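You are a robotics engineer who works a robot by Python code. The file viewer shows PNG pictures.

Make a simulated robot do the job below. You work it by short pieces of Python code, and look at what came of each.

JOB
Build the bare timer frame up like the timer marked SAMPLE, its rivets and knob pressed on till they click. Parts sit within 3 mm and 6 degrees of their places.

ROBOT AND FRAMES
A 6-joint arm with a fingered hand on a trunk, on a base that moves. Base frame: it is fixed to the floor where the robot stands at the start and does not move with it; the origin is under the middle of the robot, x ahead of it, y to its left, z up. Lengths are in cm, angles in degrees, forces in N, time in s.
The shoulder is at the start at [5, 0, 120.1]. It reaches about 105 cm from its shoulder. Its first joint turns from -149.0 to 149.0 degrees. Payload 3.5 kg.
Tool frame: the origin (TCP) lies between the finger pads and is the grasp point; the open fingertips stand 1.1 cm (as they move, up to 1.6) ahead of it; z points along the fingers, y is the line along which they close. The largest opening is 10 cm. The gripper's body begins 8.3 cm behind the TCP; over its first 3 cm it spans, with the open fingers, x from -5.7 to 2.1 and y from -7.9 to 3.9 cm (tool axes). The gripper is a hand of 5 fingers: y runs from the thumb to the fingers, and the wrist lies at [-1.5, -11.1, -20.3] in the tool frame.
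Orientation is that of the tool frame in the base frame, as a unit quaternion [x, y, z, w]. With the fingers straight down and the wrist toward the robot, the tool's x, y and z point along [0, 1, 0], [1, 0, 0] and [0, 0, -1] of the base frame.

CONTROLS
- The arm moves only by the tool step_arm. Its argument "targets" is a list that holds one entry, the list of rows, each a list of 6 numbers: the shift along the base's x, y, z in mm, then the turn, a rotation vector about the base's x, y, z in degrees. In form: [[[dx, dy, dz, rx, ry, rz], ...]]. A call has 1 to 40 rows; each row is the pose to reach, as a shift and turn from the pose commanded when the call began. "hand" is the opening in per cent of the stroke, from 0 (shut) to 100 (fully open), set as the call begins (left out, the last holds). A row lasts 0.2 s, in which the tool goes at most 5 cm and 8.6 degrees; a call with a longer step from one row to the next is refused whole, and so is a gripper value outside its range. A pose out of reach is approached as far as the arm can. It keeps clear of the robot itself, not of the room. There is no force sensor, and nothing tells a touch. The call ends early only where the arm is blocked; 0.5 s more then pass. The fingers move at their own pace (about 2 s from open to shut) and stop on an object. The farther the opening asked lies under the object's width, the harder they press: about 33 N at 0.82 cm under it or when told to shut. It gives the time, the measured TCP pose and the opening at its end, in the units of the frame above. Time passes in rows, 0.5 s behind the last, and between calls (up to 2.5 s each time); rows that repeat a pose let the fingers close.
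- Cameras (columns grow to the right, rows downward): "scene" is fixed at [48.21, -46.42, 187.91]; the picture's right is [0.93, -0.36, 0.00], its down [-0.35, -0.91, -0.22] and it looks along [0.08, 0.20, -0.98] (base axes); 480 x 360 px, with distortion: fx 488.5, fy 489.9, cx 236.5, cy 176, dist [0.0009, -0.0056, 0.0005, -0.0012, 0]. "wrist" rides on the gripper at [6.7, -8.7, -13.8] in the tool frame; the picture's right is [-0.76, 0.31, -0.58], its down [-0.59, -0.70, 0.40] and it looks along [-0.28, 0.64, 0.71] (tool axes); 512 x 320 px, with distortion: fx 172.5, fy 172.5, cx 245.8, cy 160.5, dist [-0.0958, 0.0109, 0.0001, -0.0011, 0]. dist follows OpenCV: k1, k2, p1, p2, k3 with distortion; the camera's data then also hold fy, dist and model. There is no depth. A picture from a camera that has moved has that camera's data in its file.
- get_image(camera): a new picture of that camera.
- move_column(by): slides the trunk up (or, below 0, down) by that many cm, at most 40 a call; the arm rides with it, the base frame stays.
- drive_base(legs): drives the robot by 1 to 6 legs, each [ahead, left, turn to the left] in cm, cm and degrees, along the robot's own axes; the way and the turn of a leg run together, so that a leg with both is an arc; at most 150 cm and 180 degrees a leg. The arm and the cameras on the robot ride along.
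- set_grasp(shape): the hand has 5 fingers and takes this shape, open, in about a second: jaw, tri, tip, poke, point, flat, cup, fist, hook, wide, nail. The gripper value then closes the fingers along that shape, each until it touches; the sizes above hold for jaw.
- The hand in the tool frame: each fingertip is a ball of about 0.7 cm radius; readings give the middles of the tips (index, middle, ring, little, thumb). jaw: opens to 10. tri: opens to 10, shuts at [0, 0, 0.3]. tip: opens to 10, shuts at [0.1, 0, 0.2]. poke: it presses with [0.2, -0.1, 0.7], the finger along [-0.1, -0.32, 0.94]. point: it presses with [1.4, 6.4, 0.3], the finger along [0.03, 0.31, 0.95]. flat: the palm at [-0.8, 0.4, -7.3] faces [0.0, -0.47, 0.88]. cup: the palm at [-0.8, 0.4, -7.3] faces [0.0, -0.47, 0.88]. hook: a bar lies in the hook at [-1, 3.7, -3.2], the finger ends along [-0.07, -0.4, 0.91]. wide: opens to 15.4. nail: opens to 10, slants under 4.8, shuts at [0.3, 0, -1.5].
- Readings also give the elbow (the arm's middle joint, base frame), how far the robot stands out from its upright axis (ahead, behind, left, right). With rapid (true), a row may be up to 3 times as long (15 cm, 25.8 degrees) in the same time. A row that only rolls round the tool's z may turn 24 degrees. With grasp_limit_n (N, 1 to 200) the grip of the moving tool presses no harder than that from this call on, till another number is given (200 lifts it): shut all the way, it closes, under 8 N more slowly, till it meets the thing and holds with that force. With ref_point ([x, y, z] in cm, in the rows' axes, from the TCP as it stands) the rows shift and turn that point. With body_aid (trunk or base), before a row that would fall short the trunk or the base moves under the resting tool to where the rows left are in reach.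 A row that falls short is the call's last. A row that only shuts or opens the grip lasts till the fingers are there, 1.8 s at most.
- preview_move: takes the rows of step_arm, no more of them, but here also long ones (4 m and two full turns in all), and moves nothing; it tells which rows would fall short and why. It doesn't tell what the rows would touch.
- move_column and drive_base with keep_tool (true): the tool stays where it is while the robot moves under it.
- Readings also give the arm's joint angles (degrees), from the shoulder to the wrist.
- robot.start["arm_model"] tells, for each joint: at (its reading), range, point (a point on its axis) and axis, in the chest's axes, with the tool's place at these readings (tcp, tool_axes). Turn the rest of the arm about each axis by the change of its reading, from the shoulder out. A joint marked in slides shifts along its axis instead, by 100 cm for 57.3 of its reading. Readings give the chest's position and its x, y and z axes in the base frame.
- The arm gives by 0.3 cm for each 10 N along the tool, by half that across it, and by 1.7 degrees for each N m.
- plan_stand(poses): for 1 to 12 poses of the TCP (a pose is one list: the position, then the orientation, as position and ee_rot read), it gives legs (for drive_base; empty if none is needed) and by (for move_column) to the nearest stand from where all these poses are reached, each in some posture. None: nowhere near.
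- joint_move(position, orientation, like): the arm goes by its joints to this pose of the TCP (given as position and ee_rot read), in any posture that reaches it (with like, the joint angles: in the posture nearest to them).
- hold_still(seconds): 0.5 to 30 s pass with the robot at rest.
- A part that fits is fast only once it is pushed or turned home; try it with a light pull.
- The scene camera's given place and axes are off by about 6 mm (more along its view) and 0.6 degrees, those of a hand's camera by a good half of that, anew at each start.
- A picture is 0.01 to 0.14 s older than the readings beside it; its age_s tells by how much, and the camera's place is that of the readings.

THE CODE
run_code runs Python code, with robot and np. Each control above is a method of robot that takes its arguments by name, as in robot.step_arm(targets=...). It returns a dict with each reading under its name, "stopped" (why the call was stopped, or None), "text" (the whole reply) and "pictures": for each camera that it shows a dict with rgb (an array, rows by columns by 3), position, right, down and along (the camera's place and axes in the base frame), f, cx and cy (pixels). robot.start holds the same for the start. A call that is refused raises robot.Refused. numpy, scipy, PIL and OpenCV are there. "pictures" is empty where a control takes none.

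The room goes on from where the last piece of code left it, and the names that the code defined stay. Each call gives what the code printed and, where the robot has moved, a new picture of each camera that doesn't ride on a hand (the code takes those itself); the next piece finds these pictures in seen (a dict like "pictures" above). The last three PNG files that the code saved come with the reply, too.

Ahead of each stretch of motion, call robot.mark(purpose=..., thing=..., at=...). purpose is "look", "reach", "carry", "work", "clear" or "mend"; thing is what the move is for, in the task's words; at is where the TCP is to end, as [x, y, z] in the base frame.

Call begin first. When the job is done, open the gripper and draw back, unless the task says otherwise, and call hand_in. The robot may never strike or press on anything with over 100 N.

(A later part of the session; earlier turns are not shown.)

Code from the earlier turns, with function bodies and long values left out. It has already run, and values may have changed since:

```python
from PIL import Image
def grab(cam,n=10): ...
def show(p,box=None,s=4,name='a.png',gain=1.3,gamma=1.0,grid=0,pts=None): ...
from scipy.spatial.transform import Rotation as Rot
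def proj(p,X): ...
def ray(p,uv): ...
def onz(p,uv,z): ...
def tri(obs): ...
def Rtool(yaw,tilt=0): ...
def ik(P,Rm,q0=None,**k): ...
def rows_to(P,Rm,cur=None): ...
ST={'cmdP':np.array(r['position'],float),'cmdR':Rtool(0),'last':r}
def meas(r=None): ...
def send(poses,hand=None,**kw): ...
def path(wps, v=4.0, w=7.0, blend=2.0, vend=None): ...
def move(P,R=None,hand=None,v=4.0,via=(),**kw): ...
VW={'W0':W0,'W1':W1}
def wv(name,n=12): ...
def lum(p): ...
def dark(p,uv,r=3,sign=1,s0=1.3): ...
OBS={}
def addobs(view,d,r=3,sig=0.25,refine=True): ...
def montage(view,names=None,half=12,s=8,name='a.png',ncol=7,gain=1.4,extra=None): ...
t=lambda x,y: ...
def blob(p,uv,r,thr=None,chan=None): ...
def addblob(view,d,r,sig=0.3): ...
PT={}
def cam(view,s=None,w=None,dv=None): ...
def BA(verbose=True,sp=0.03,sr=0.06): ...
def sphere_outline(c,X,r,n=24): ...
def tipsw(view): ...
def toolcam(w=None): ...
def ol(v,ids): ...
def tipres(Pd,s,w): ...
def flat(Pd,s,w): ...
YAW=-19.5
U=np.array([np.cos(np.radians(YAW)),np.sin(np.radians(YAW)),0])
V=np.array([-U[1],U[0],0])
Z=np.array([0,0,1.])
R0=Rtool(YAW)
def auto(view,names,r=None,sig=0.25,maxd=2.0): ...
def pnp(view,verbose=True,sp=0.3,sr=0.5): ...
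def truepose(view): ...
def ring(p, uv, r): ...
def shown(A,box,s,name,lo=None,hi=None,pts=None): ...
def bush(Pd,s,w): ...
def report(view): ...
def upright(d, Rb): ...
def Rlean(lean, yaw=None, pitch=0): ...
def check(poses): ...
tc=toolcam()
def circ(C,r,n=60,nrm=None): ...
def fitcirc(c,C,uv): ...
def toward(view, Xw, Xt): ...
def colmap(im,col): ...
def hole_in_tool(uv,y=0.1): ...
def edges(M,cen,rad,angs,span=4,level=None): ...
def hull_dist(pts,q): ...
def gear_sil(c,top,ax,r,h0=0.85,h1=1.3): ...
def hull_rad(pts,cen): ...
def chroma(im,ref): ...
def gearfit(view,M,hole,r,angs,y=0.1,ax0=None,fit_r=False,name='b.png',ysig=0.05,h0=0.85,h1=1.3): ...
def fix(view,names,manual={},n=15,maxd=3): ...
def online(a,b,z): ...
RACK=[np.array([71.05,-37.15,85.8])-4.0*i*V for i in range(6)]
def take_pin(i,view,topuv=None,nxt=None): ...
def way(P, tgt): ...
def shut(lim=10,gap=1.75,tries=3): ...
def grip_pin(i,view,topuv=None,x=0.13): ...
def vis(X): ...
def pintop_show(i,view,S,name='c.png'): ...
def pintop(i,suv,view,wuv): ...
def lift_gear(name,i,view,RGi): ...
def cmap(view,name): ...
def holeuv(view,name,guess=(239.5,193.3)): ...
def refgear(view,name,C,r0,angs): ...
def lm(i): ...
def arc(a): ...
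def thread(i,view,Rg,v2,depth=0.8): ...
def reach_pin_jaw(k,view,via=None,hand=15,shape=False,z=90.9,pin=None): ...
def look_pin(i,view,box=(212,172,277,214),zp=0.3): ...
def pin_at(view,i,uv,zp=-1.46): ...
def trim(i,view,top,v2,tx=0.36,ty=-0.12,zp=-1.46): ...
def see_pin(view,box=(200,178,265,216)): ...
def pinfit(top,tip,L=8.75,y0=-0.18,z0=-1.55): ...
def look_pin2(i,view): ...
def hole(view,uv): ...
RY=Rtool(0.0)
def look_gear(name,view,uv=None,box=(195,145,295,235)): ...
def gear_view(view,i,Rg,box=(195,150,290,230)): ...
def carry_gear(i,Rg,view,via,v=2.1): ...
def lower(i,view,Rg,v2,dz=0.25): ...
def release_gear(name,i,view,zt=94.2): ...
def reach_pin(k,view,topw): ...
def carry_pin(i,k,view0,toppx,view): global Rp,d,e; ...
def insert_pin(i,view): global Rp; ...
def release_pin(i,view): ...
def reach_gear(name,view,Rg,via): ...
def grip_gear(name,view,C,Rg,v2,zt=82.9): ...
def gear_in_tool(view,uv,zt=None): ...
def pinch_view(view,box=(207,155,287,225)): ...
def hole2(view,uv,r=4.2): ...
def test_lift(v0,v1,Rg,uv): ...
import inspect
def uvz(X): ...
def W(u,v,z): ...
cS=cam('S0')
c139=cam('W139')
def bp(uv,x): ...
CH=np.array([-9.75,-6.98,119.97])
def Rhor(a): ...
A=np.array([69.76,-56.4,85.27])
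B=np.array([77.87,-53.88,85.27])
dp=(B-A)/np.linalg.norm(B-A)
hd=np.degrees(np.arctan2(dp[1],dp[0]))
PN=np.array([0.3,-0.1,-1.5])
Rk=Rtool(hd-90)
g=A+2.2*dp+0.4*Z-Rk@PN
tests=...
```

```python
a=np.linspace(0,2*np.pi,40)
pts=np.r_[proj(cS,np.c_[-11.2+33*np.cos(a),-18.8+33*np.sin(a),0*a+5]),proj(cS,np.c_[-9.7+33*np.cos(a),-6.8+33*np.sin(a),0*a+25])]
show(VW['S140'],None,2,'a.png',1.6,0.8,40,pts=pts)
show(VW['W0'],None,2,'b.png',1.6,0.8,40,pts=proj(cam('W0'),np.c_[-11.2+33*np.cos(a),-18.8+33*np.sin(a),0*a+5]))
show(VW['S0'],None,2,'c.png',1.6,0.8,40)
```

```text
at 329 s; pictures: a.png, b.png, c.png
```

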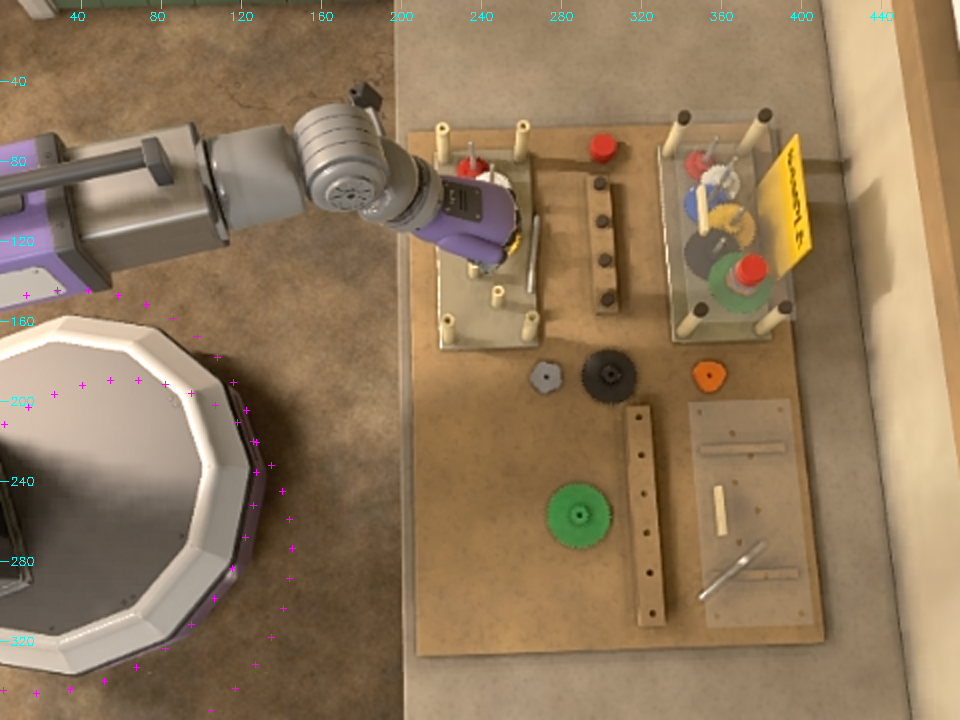

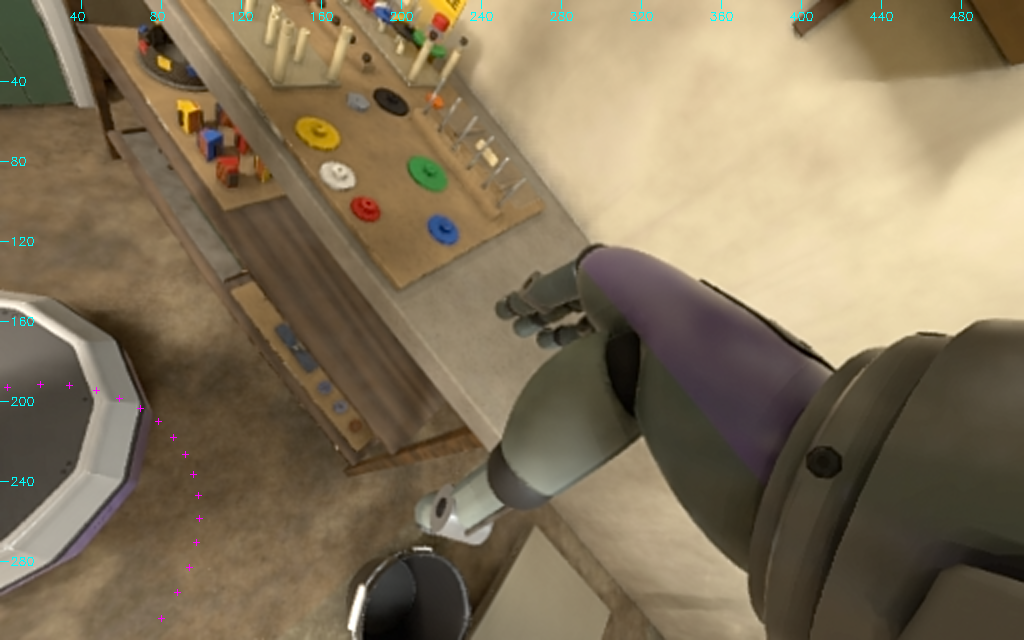

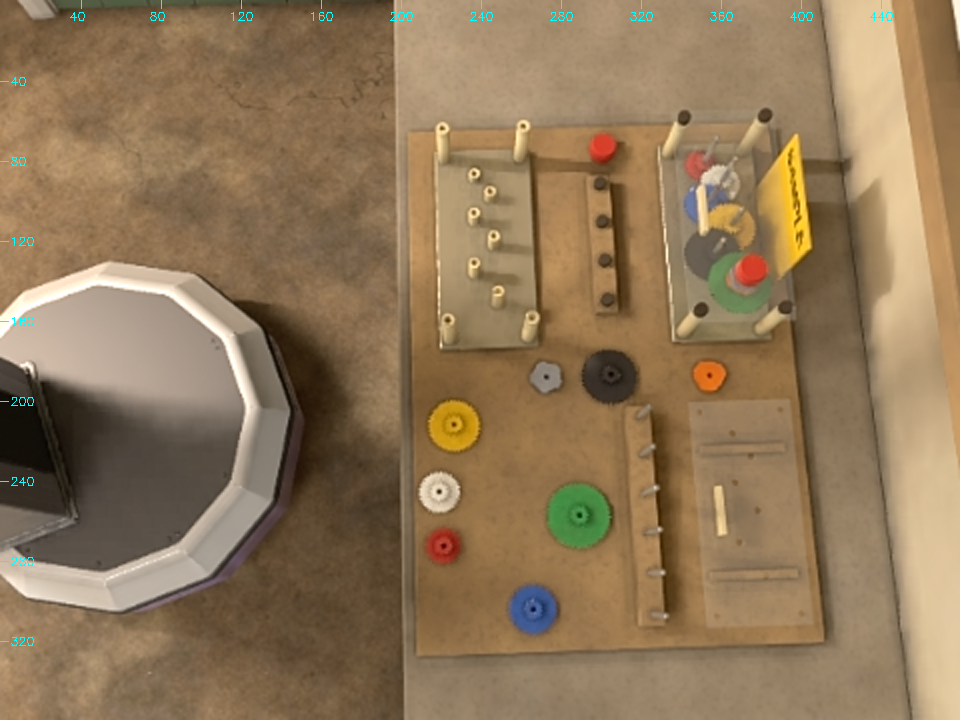

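```python
robot.mark(purpose='mend',thing='axle pin lying on the clear plate',at=[float(x) for x in g])
r0=ST['last']
r=robot.drive_base(legs=[[-1.5,-12,0]]);print(r['text'])
def basepose(r):
    import re
    m=re.search(r'robot x, y, heading: \[(.*?)\]',r['text']);return np.array([float(x) for x in m.group(1).split(',')])
b0,b1=basepose(r0),basepose(r)
H=Rot.from_euler('z',b1[2]-b0[2],degrees=True).as_matrix()
ST['cmdP']=H@(ST['cmdP']-np.r_[b0[:2],0])+np.r_[b1[:2],0];ST['cmdR']=H@ST['cmdR'];ST['last']=r
P,R=meas(r);print('read-cmd',P-ST['cmdP'],np.degrees(Rot.from_matrix(R@ST['cmdR'].T).as_rotvec()))
CH=np.array([b1[0]-0.03,b1[1]-0.2,119.97])
if not r['stopped'] and np.linalg.norm(P-ST['cmdP'])<0.8:
    gh=g+1.7*Z-np.array([-0.08,0.15,0])
    move(gh,Rk,via=[(gh+np.array([-1.5,4,5.0]),Rk),(gh+1.5*Z,Rk)],hand=15,v=3.5,grasp_limit_n=200);print(ST['last']['fingertips'])
    p=wv('W141',20);c=cam('W141')
    show(p,(0,0,512,320),2,'a.png',1.3,0.9,20,pts=proj(c,[A,B]+[PT[n] for n in PT if n in('orange','black','green','gray','sNL','sNR')]+list(RACK)))
    show(p,(180,130,300,250),9,'b.png',1.6,0.9,10,pts=np.r_[proj(c,[A,B]),proj(tc,p['tips'][[0,4]])])
```

```text
time_s: 330.4
position: [59.19, -28.46, 95.21]
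ee_rot: [0.816, 0.577, -0.034, 0.015]
grip_width: 0.0
shape: nail
fingertips: [[0.52, 0.3, -1.69], [-0.79, -1.47, -4.61], [-2.34, -1.84, -5.28], [-3.2, -1.8, -6.08], [0.23, -0.73, -1.5]]
joint angles: [5.9, 85.7, 0.0, 4.4, -14.3, -51.9, 17.6]
elbow: [38.94, -23.85, 116.58]
trunk travel left (down, up): [-69.6, 1.4]
robot x, y, heading: [-11.46, -19.07, 0.1]
stands out: [75.6, 34.0, 32.0, 31.9]
chest position: [-11.19, -19.1, 120.05]
chest axes: [[1.0, -0.0018, -0.0007], [0.0018, 1.0, -0.0014], [0.0007, 0.0014, 1.0]]
read-cmd [ 0.09 -0.06 -0.03] [ 0.2  -0.44 -0.16]
t 333.9 pos [ 71.74 -56.26  85.68] err [ 0.06 -0.18 -0.19] rot [ 0.18 -0.44 -0.01] w 1.41 stopped None
[[0.32, 1.49, -1.4], [-0.85, -1.17, -3.14], [-2.34, -1.68, -4.06], [-3.33, -1.58, -4.87], [0.17, -1.64, -1.55]]
at 334 s; pictures: scene, a.png, b.png
```

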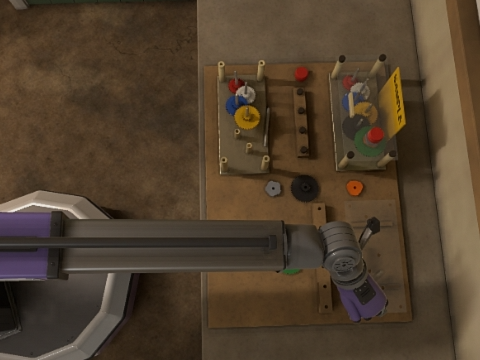

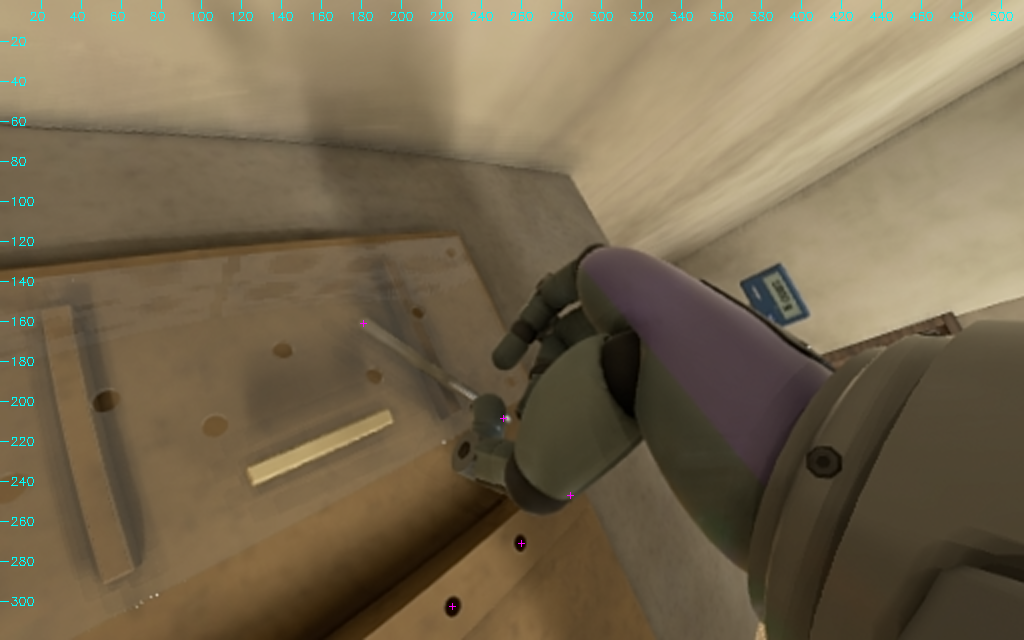

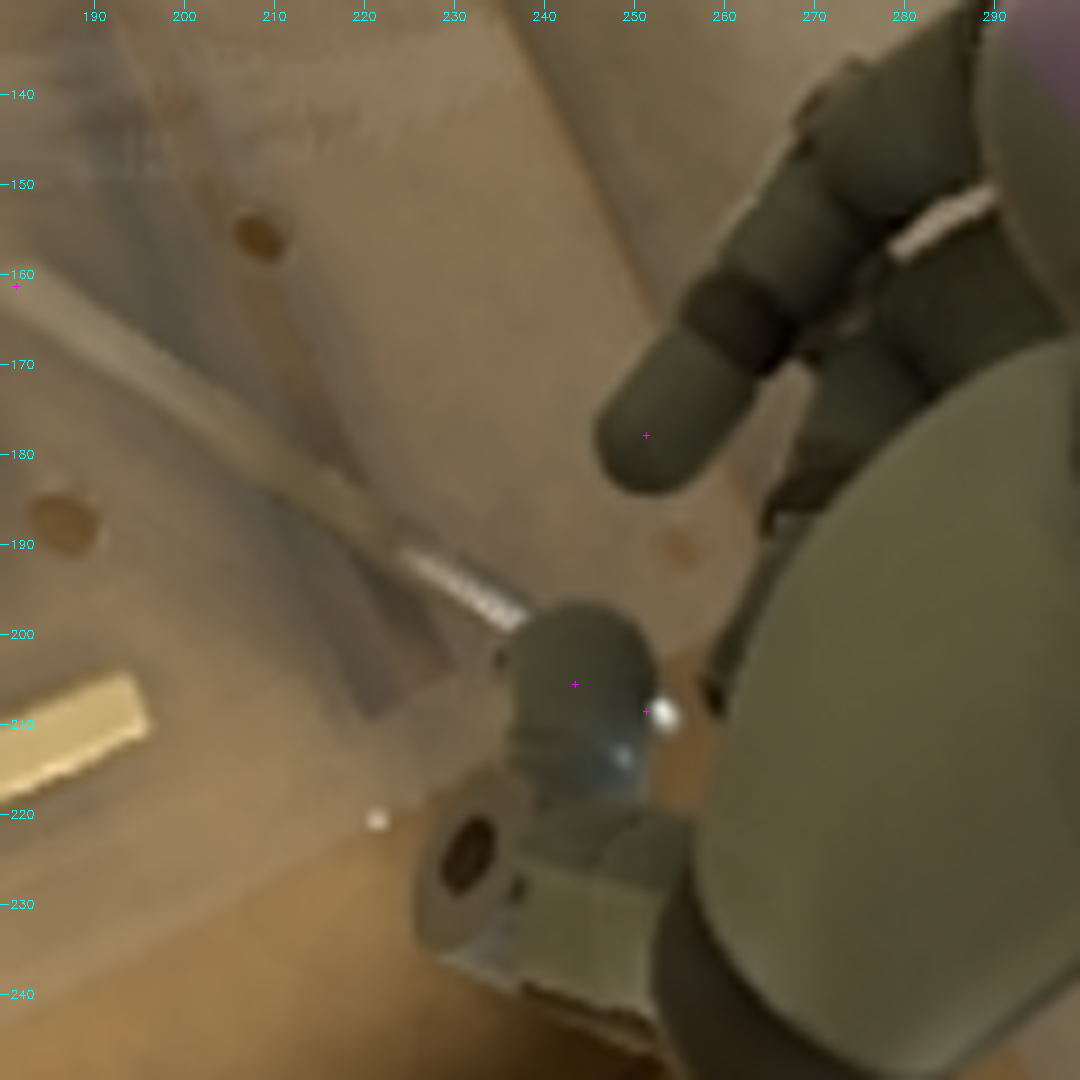

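```python
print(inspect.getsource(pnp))
S=VW['S0'];S2=VW['S140']
sh={'hFL':(349.3,205.3),'hFR':(389.5,204),'hNL':(358,307.5),'hNR':(400,306.2),'h1':(365.8,216),'h2':(374.8,227.3),'h3':(367,240.8),'h4':(378.2,254.6),'h5':(369,270.5),'h6':(382.5,288)}
for n,q in sh.items():
    qs=[]
    for s_ in (S,S2):
        ch=s_['rgb'][...,2]
        qs.append(dark({'rgb':np.dstack([ch]*3)},q,3,s0=1.2))
    X=onz(cS,[np.mean(qs,0)],84.8)[0];PT[n]=X;print(n,np.round(qs,1).tolist(),uvz(X))
for k in range(6): PT['k%d'%k]=np.array(RACK[k])
p=VW['W141'];c=cam('W141');ch=p['rgb'][...,2]
for n in ['h2','h3','h4','h5','h6','hNR','hNL','k2','k3']:
    q0=proj(c,PT[n])[0];dist=np.linalg.norm(PT[n]-c['position']);q=blob(p,q0,172*0.55/dist,chan=ch);print(n,q0,q-q0)
    OBS[('W141',n)]=(q,0.5 if n[0]=='h' else 0.3)
pnp('W141',sp=0.15,sr=0.15);P,R=report('W141');c=cam('W141')
show(p,(165,140,275,230),10,'b.png',1.6,0.9,10,pts=np.r_[proj(c,[A+(B-A)*k for k in np.linspace(0,1,9)]),proj(c,[PT[n] for n in ('h5','h6','hNL')])])
```

```text
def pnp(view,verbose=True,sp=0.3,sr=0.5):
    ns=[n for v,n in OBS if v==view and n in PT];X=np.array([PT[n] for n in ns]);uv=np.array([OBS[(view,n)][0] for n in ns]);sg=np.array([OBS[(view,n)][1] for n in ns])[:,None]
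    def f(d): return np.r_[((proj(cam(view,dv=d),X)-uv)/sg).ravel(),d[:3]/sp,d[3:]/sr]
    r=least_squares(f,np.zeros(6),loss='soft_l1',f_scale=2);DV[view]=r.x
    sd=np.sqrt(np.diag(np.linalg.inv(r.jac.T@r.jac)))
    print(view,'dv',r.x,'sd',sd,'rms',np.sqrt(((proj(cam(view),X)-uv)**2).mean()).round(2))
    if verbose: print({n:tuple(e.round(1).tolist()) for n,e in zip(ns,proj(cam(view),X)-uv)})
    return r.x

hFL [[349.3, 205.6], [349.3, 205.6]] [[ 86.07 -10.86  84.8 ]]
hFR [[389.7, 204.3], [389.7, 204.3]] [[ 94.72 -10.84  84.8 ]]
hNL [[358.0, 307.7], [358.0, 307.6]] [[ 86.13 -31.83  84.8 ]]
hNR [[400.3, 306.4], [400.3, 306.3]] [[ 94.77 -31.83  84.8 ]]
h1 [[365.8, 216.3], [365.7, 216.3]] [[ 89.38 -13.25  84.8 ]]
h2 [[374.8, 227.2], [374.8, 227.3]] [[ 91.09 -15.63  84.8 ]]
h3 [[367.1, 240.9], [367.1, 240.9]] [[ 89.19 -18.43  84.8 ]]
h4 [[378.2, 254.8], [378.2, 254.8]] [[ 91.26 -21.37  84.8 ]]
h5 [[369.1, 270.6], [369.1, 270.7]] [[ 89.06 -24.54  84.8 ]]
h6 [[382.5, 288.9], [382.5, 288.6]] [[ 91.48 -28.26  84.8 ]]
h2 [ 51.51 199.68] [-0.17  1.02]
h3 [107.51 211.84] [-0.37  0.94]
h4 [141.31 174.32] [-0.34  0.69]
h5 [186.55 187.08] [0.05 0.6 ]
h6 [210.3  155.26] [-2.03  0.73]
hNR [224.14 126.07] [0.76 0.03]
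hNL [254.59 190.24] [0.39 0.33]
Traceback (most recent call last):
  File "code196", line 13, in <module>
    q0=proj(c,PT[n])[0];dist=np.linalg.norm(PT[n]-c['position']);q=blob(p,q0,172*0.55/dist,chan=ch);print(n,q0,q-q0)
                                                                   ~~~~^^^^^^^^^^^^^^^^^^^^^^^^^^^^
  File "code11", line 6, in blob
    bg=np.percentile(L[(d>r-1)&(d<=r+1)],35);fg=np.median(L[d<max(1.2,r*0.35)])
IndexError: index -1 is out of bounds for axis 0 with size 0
at 334 s; pictures: none, as the robot has not moved
```

```python
PT['h6']=W(91.48,-28.05,84.8)
for n in ['k3','k4','k5']:
    q0=proj(c,PT[n])[0];dist=np.linalg.norm(PT[n]-c['position']);print(n,q0)
    if n!='k5' and q0[1]<312:
        q=blob(p,q0,172*0.55/dist);print(q-q0);OBS[('W141',n)]=(q,0.3)
pnp('W141',sp=0.15,sr=0.15);P,R=report('W141');c=cam('W141')
show(p,(165,140,275,230),10,'b.png',1.6,0.9,10,pts=np.r_[proj(c,[A+(B-A)*k for k in np.linspace(0,1,9)]),proj(c,[PT[n] for n in ('h5','h6','hNL')])])
print('pin in tool',R.T@(A-P),R.T@(B-P))
```

```text
k3 [225.97 302.88]
[-0.08 -0.01]
k4 [260.08 271.05]
[-0.4  -0.04]
k5 [284.56 247.03]
W141 dv [ 0.01 -0.01  0.04  0.07  0.04 -0.11] sd [0.02 0.01 0.03 0.14 0.14 0.08] rms 0.32
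{'h2': (0.1, -0.2), 'h3': (0.3, -0.3), 'h4': (0.2, -0.1), 'h5': (-0.2, -0.2), 'h6': (0.2, -0.0), 'hNR': (-1.0, 0.2), 'hNL': (-0.6, -0.1), 'k3': (-0.0, 0.2), 'k4': (0.2, 0.2)}
W141 true [ 71.66 -56.14  85.83] true-cmd [-0.03 -0.06 -0.04] rot [ 0.25 -0.24 -0.09] read-cmd [ 0.06 -0.18 -0.19]
pin in tool [-1.89 -0.31  0.55] [ 6.6  -0.33  0.59]
at 334 s; pictures: b.png
```

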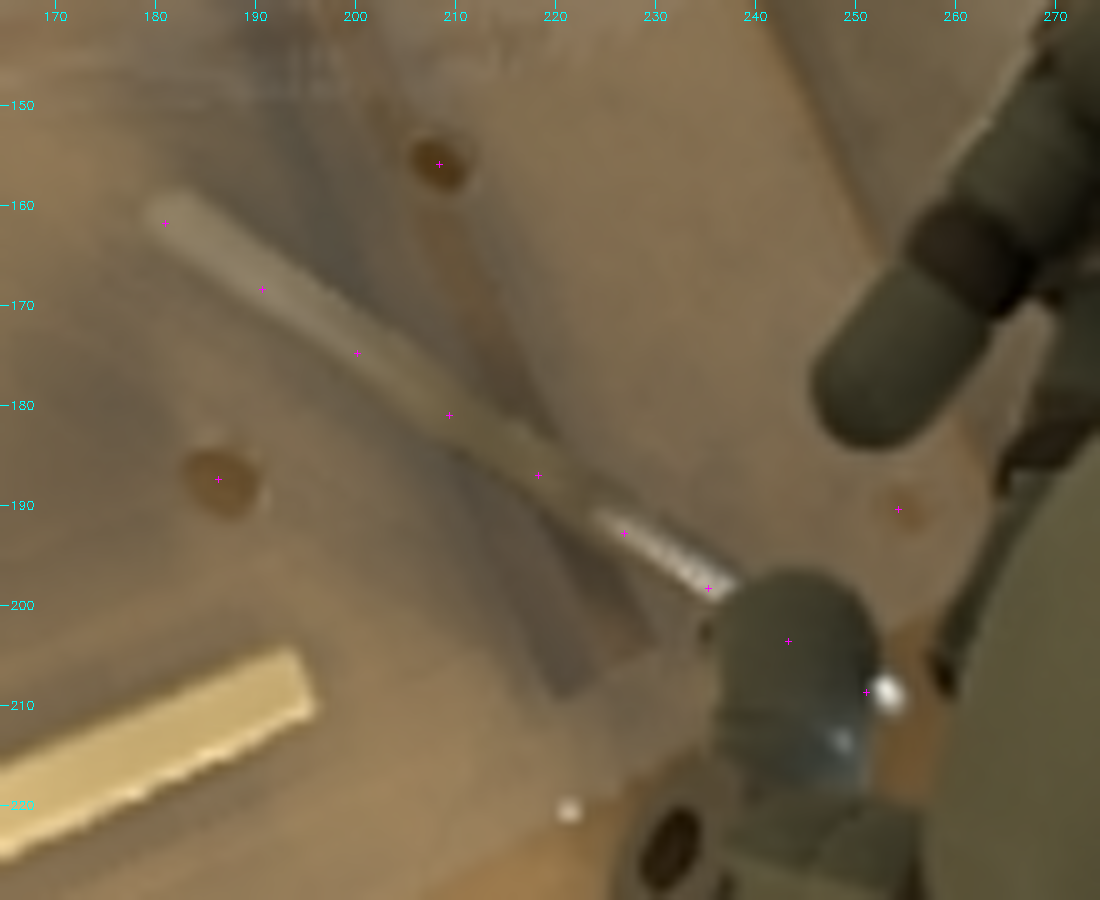

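```python
P0=ST['cmdP'].copy();Pg=P0+Rk@np.array([0,-0.14,0]);Pg[2]=84.07
r=send([(Pg+h*Z,Rk) for h in (1.3,0.6,0.2,0)]);print(r['fingertips'])
def platefix(view,names=('h2','h3','h4','h5','h6','hNR','k3','k4'),n=20):
    p=wv(view,n);c=cam(view)
    for nm in names:
        q0=proj(c,PT[nm])[0];dist=np.linalg.norm(PT[nm]-c['position'])
        if not(8<q0[0]<500 and 8<q0[1]<312) or not vis(PT[nm]): continue
        q=blob(p,q0,172*0.55/dist,chan=p['rgb'][...,2] if nm[0]=='h' else None)
        if np.linalg.norm(q-q0)<4: OBS[(view,nm)]=(q,0.5 if nm[0]=='h' else 0.3)
    pnp(view,sp=0.15,sr=0.15);return report(view)
P,R=platefix('W142');c=cam('W142');p=VW['W142']
show(p,(165,130,285,230),10,'b.png',1.6,0.9,10,pts=np.r_[proj(c,[A+(B-A)*k for k in np.linspace(0,1,9)]),proj(tc,p['tips'][[0,4]])])
print('pin in tool',R.T@(A-P),R.T@(B-P))
```

```text
t 334.8 pos [ 71.72 -56.09  84.23] err [ 0.08 -0.14  0.16] rot [ 0.07 -0.45 -0.01] w 1.47 stopped None
[[0.29, 1.42, -1.37], [-0.85, -1.17, -3.14], [-2.34, -1.68, -4.06], [-3.33, -1.58, -4.87], [0.17, -1.64, -1.55]]
W142 dv [-0.01 -0.01  0.18  0.11  0.1  -0.13] sd [0.01 0.01 0.03 0.15 0.15 0.08] rms 0.43
{'h2': (0.0, -0.2), 'h3': (0.4, -0.4), 'h4': (0.1, -0.0), 'h5': (-0.6, -0.2), 'h6': (-0.0, -0.2), 'hNR': (-1.2, 0.7), 'k3': (-0.1, 0.2), 'k4': (0.3, 0.1)}
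W142 true [ 71.62 -56.02  84.34] true-cmd [-0.02 -0.07  0.27] rot [ 0.29 -0.35 -0.02] read-cmd [ 0.08 -0.14  0.16]
pin in tool [-1.88 -0.19 -0.95] [ 6.61 -0.19 -0.89]
at 335 s; pictures: scene, b.png
```

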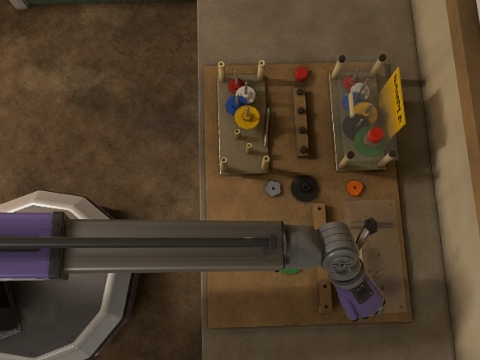

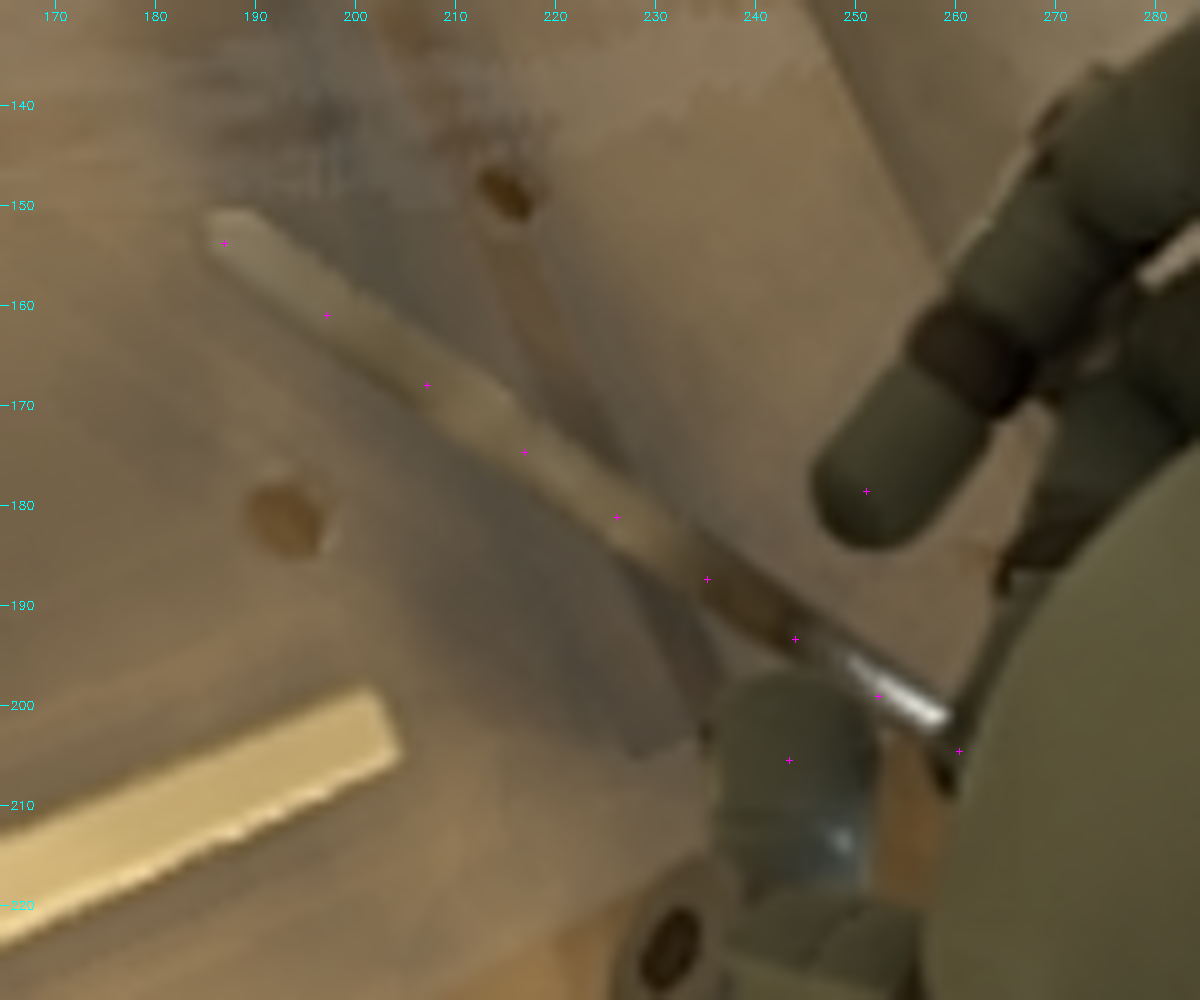

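```python
robot.mark(purpose='reach',thing='axle pin 5',at=[float(x) for x in Pg])
r=send([(Pg,Rk)]*4,hand=0,grasp_limit_n=5);print(r['fingertips'])
wv('W143',20);p=VW['W143']
show(p,(165,130,285,230),10,'b.png',1.6,0.9,10,pts=np.r_[proj(c,[A+(B-A)*k for k in np.linspace(0,1,9)]),proj(tc,p['tips'][[0,4]])])
```

```text
t 336.9 pos [ 71.74 -56.06  84.09] err [ 0.1  -0.11  0.02] rot [ 0.18 -0.44 -0.01] w 0.01 stopped None
[[0.46, 0.49, -1.74], [-0.74, -1.43, -4.47], [-2.36, -1.95, -5.24], [-3.12, -1.78, -6.07], [0.21, -0.97, -1.53]]
at 337 s; pictures: scene, b.png
```

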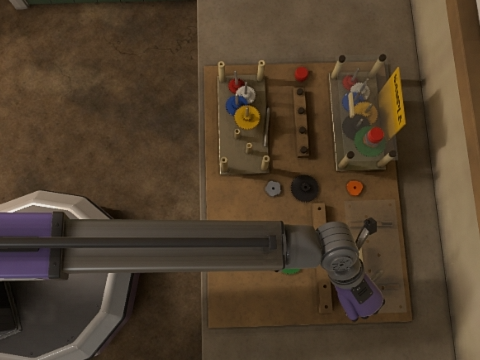

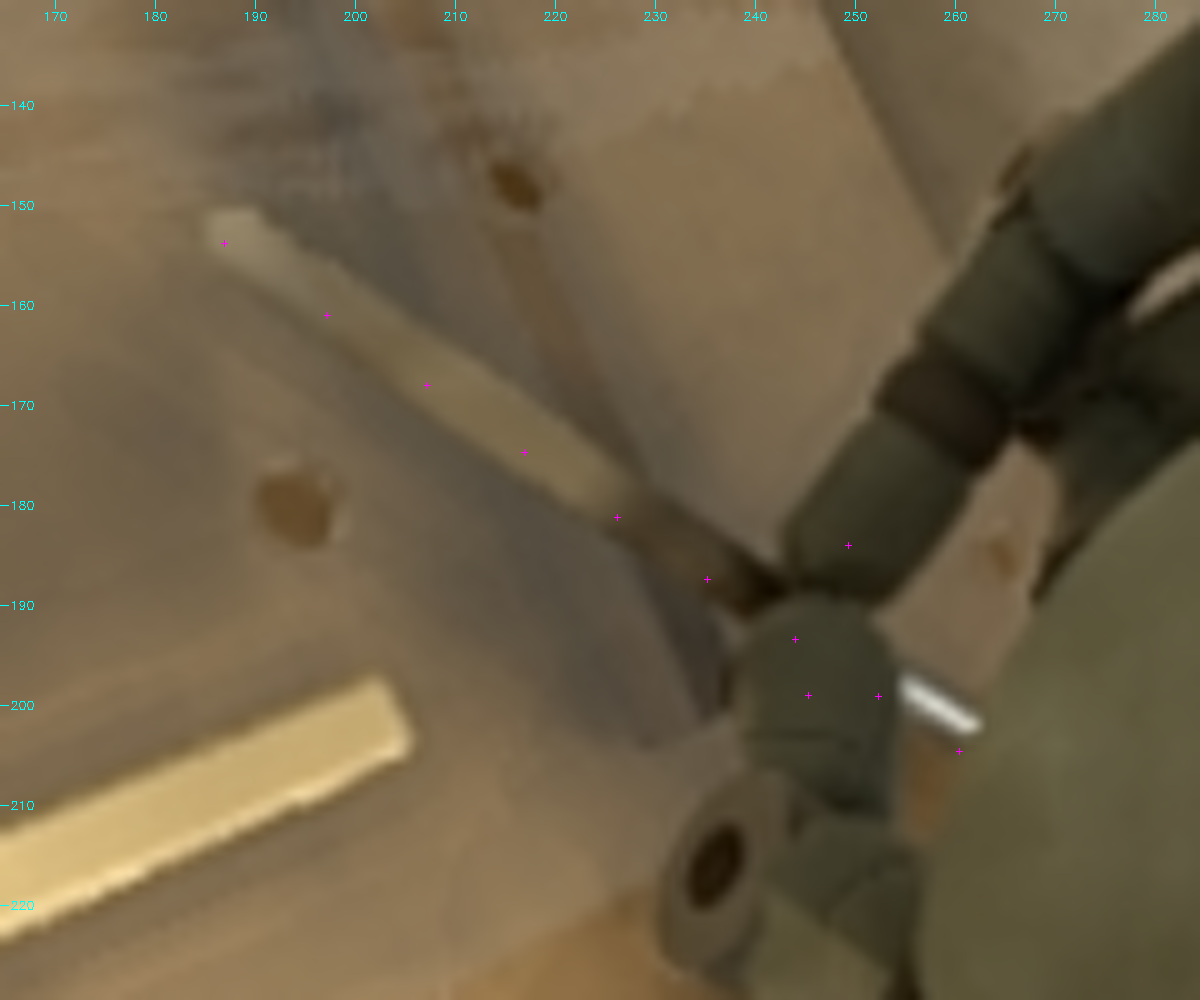

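```python
robot.mark(purpose='carry',thing='axle pin 5',at=[float(x) for x in PT['b5']+5*Z])
r=send([(Pg+h*Z,Rk) for h in (0.5,1.2)]);print(r['fingertips'])
P,R=platefix('W144');c=cam('W144');p=VW['W144']
show(p,(165,130,285,230),10,'b.png',1.6,0.9,10,pts=np.r_[proj(c,[A+(B-A)*k for k in np.linspace(0,1,9)]),proj(tc,p['tips'][[0,4]])])
```

```text
t 337.7 pos [ 71.89 -56.15  85.24] err [ 0.25 -0.2  -0.03] rot [ 0.18 -0.44 -0.01] w 0.01 stopped None
[[0.51, 0.51, -1.64], [-0.84, -1.5, -4.58], [-2.35, -1.83, -5.22], [-3.13, -1.72, -6.01], [0.21, -0.97, -1.53]]
W144 dv [ 0.02  0.01  0.09  0.06  0.07 -0.14] sd [0.02 0.01 0.03 0.14 0.15 0.09] rms 0.42
{'h2': (0.1, -0.2), 'h3': (0.4, -0.4), 'h4': (0.1, -0.1), 'h5': (-0.7, -0.1), 'h6': (0.3, -0.2), 'hNR': (-1.2, 0.4), 'k3': (-0.1, 0.2), 'k4': (0.3, 0.0)}
W144 true [ 71.66 -56.02  85.35] true-cmd [ 0.02 -0.07  0.08] rot [ 0.19 -0.35 -0.09] read-cmd [ 0.25 -0.2  -0.03]
at 338 s; pictures: scene, b.png
```

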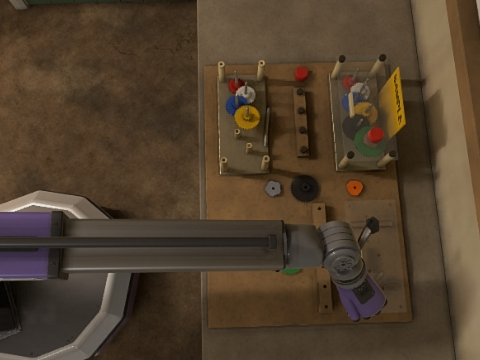

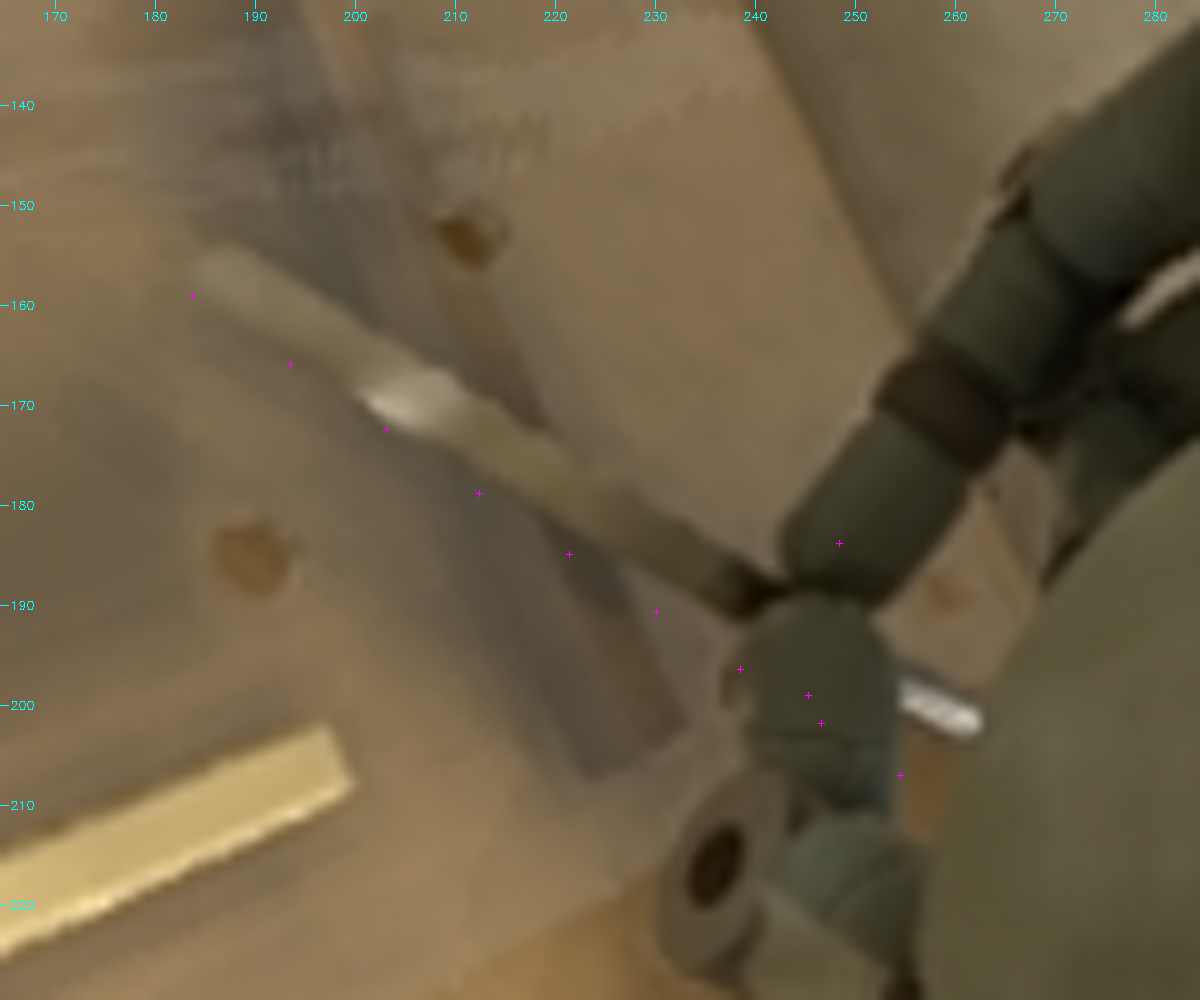

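```python
def pinline(view,q0,q1,n=14,hw=5.0,chan=None):
    # centre line of a pin between two pixels, from its two edges
    from scipy.ndimage import map_coordinates
    p=VW[view];im=p['rgb'];ch=im[...,1]/(im[...,0]+5) if chan is None else chan
    q0=np.array(q0,float);q1=np.array(q1,float);t=(q1-q0)/np.linalg.norm(q1-q0);nn=np.array([-t[1],t[0]]);out=[]
    s=np.arange(-hw,hw+.01,.25)
    for k in np.linspace(0,1,n):
        q=q0+(q1-q0)*k;v=np.mean([map_coordinates(ch,[(q[1]+a*t[1]+s*nn[1]),(q[0]+a*t[0]+s*nn[0])],order=1) for a in(-1,0,1)],0)
        w=np.clip(v-0.5*(v.max()+0.5*(v[0]+v[-1])),0,None);out.append(q+nn*(w*s).sum()/w.sum())
    return np.array(out)
for v,(a,b) in (('W142',((190,154.5),(258,202))),('W143',((190,154.5),(260,200.5))),('W144',((190,158),(260,200.5)))):
    L=pinline(v,a,b);print(v,np.round(L,1).tolist())
box=(175,140,215,175)
Image.fromarray(np.hstack([shown(VW[v]['rgb'][...,1]/(VW[v]['rgb'][...,0]+5),box,12,'b.png') for v in('W142','W143','W144')])).save('b.png')
S=grab('scene',15);show(S,(335,250,410,325),10,'c.png',1.6,0.9,10,pts=proj(cS,[A,B]))
for th in (0,3,6,9):
    d=np.array([np.cos(np.radians(th)),0,np.sin(np.radians(th))]);G=np.array([0.3,-0.1,-1.1]);print(th,proj(tc,[G+6.3*d,G-1.5*d]),(P+R@(G+6.3*d))[2])
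```

```text
W142 [[190.1, 154.4], [195.1, 158.3], [203.2, 157.9], [207.0, 163.5], [212.1, 167.4], [215.0, 174.4], [221.3, 176.6], [229.4, 176.1], [234.3, 180.2], [239.5, 184.0], [239.5, 195.1], [245.2, 198.1], [253.0, 198.1], [258.5, 201.4]]
W143 [[190.1, 154.4], [195.2, 158.3], [202.8, 158.4], [207.4, 163.2], [212.6, 167.0], [217.3, 171.6], [221.8, 176.5], [230.3, 175.3], [235.3, 179.4], [240.4, 183.4], [242.4, 192.1], [248.4, 194.6], [254.2, 197.6], [259.7, 201.0]]
W144 [[190.1, 157.9], [196.2, 160.0], [200.7, 164.6], [205.0, 169.7], [211.2, 171.7], [216.4, 175.2], [223.3, 176.0], [229.3, 178.2], [230.5, 188.4], [240.2, 184.6], [242.8, 192.4], [248.7, 194.9], [253.8, 198.6], [259.8, 200.8]]
0 [[188.46 152.09]
 [256.54 200.02]] 86.49961539947321
3 [[187.29 153.81]
 [257.03 199.81]] 86.16984782871857
6 [[186.32 155.59]
 [257.48 199.59]] 85.84086590611203
9 [[185.55 157.42]
 [257.91 199.34]] 85.5135713482362
at 338 s; pictures: b.png, c.png
```

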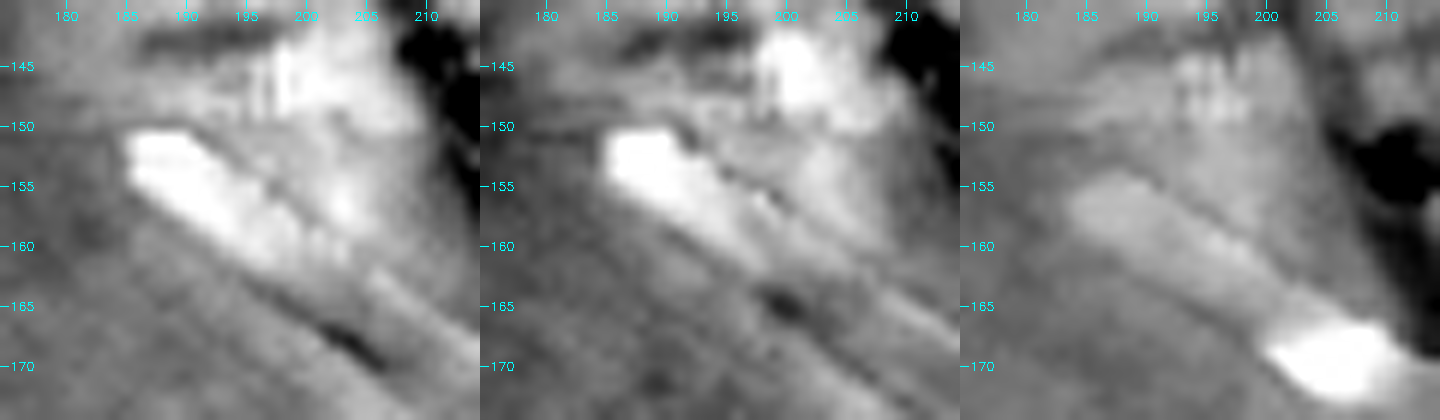

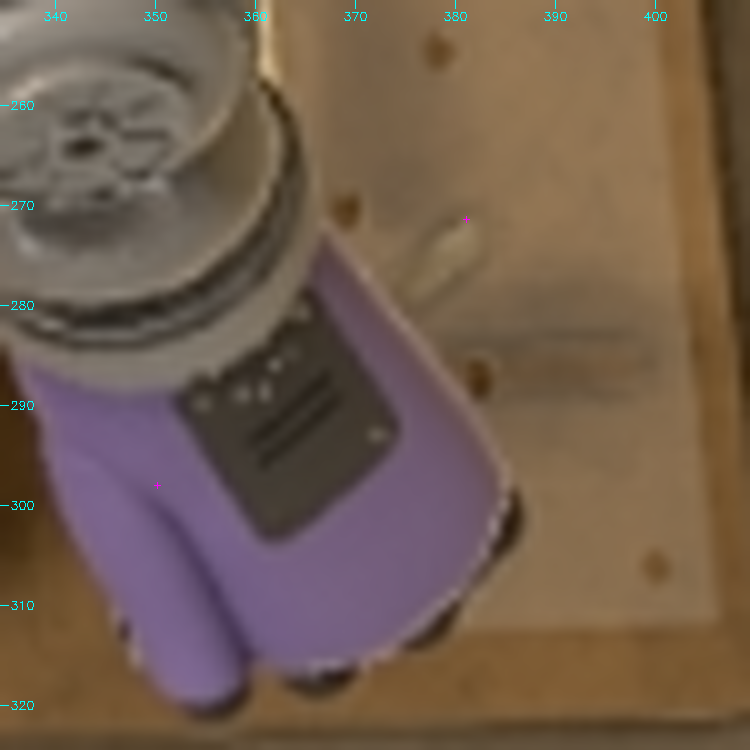

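```python
X,res=tri([(cS,(381.0,272.6)),(cam('W144'),(185.8,156.2))]);print(X,res,R.T@(X-P))
X,res=tri([(cS,(381.2,271.3)),(cam('W142'),(186.8,152.3))]);print(X,res)
box=(368,260,392,284)
Image.fromarray(np.hstack([shown(s['rgb'][...,2]/(s['rgb'][...,0]+5),box,22,'b.png') for s in(VW['S140'],S)]+[show(s,box,22,'b.png',1.8,1,5) for s in (S,)])).save('b.png')
```

```text
[ 77.83 -54.09  85.44] [array([ 0.6, -0.1]), array([0.5, 1.3])] [ 6.46 -0.01 -0.04]
[ 77.91 -53.85  85.43] [array([ 0.2, -0.1]), array([0.2, 0.5])]
at 338 s; pictures: b.png
```

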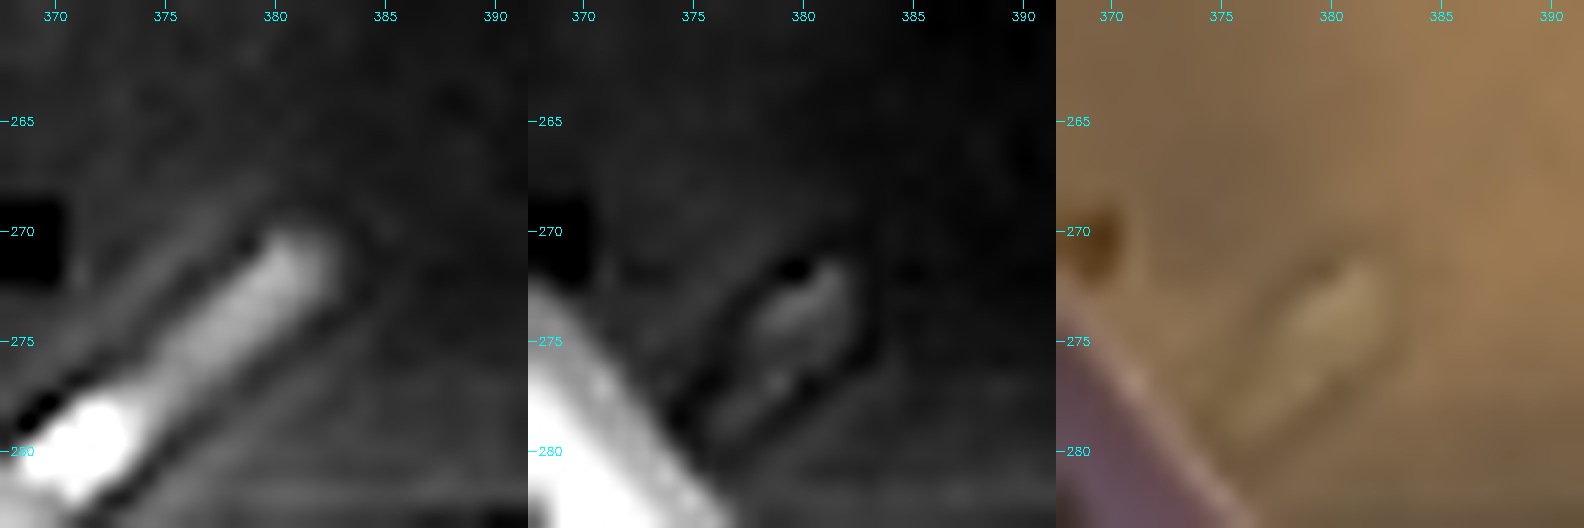

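```python
Pm=Pg+Rk@np.array([1.8,0,0]);Pm[2]=84.1
robot.mark(purpose='mend',thing='axle pin 5',at=[float(x) for x in Pm])
r=send([(Pg+h*Z,Rk) for h in (0.7,0.3)])
r=send([(Pg+0.3*Z,Rk),(Pg+0.3*Z,Rk),(Pg+0.45*Z+0.1*(Pm-Pg),Rk),(Pg+0.6*Z+0.5*(Pm-Pg),Rk),(Pm+0.45*Z,Rk),(Pm+0.15*Z,Rk),(Pm,Rk)],hand=15);print(r['fingertips'])
P,R=platefix('W145');c=cam('W145');p=VW['W145']
show(p,(175,140,295,240),10,'b.png',1.6,0.9,10,pts=np.r_[proj(c,[A+(B-A)*k for k in np.linspace(0,1,9)]),proj(tc,p['tips'][[0,4]])])
print('pin in tool',R.T@(A-P),R.T@(B-P))
```

```text
t 338.3 pos [ 71.8  -56.11  84.33] err [ 0.16 -0.16 -0.04] rot [ 0.18 -0.44 -0.01] w 0.01 stopped None
t 340.9 pos [ 73.55 -55.48  84.09] err [ 0.19 -0.07 -0.01] rot [ 0.18 -0.44 -0.01] w 1.5 stopped None
[[0.29, 1.49, -1.48], [-0.92, -1.24, -3.19], [-2.32, -1.56, -4.06], [-3.34, -1.63, -4.92], [0.19, -1.5, -1.49]]
W145 dv [-0.01 -0.07  0.21  0.02  0.07 -0.14] sd [0.02 0.02 0.03 0.14 0.14 0.1 ] rms 0.28
{'h2': (0.2, -0.3), 'h3': (0.2, -0.4), 'h4': (-0.1, 0.1), 'h5': (-0.8, 0.2), 'h6': (-0.1, -0.2), 'hNR': (-0.1, 0.0), 'k4': (0.2, 0.2)}
W145 true [ 73.41 -55.52  84.32] true-cmd [ 0.05 -0.11  0.22] rot [ 0.17 -0.25 -0.09] read-cmd [ 0.19 -0.07 -0.01]
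pin in tool [-3.74 -0.24 -0.97] [ 4.75 -0.25 -0.93]
at 341 s; pictures: scene, b.png
```

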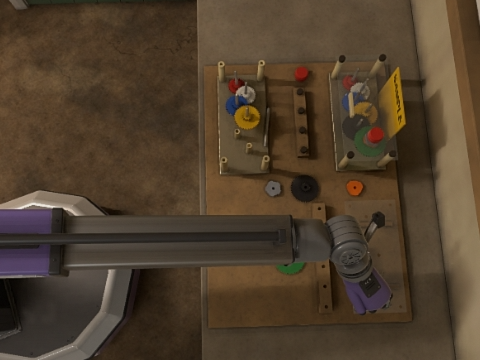

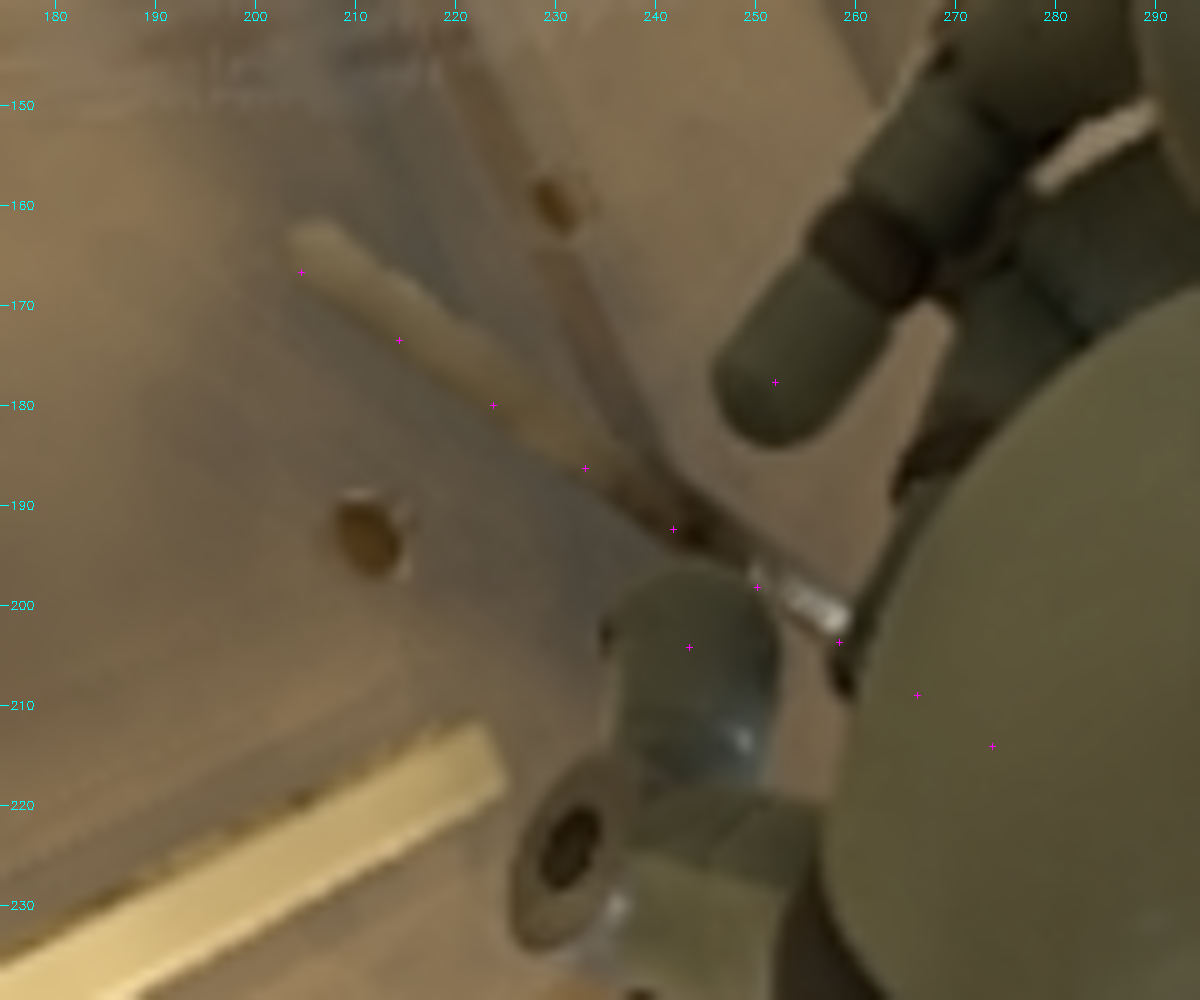

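```python
robot.mark(purpose='reach',thing='axle pin 5',at=[float(x) for x in Pm])
r=send([(Pm,Rk)]*4,hand=0,grasp_limit_n=5);print(r['fingertips']);wv('W146',15)
robot.mark(purpose='carry',thing='axle pin 5',at=[float(x) for x in PT['b5']+4*Z])
r=send([(Pm+h*Z,Rk) for h in (0.5,1.3,1.8)]);print(r['fingertips'])
P,R=platefix('W147');c=cam('W147');p=VW['W147']
pts=proj(tc,[(x,-0.1,-1.1) for x in (-1,0.3,2,3.5,4.7)])
Image.fromarray(np.hstack([show(VW[v],(190,145,275,220),9,'b.png',1.6,0.9,10,pts=pts) for v in('W146','W147')])).save('b.png')
```

```text
t 342.8 pos [ 73.55 -55.47  84.09] err [ 0.19 -0.06 -0.01] rot [ 0.18 -0.44 -0.01] w 0.0 stopped None
[[0.5, 0.52, -1.65], [-0.67, -1.72, -4.2], [-2.33, -1.89, -4.86], [-3.13, -1.7, -5.81], [0.32, -0.95, -1.51]]
t 343.8 pos [ 73.45 -55.43  85.81] err [ 0.09 -0.02 -0.09] rot [ 0.18 -0.44 -0.01] w 0.0 stopped None
[[0.5, 0.52, -1.65], [-0.76, -1.69, -4.54], [-2.23, -1.86, -5.37], [-3.22, -1.73, -6.06], [0.32, -0.95, -1.51]]
W147 dv [ 0.03 -0.07  0.1   0.09  0.11 -0.21] sd [0.02 0.01 0.03 0.15 0.16 0.1 ] rms 0.48
{'h2': (0.5, -0.5), 'h3': (0.3, -0.4), 'h4': (-0.1, -0.2), 'h5': (-0.8, 0.0), 'h6': (-0.1, -0.3), 'hNR': (-1.3, 0.6), 'k3': (0.0, 0.2), 'k4': (0.3, 0.2)}
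W147 true [ 73.39 -55.41  85.99] true-cmd [0.03 0.   0.09] rot [ 0.23 -0.29 -0.14] read-cmd [ 0.09 -0.02 -0.09]
at 344 s; pictures: scene, b.png
```

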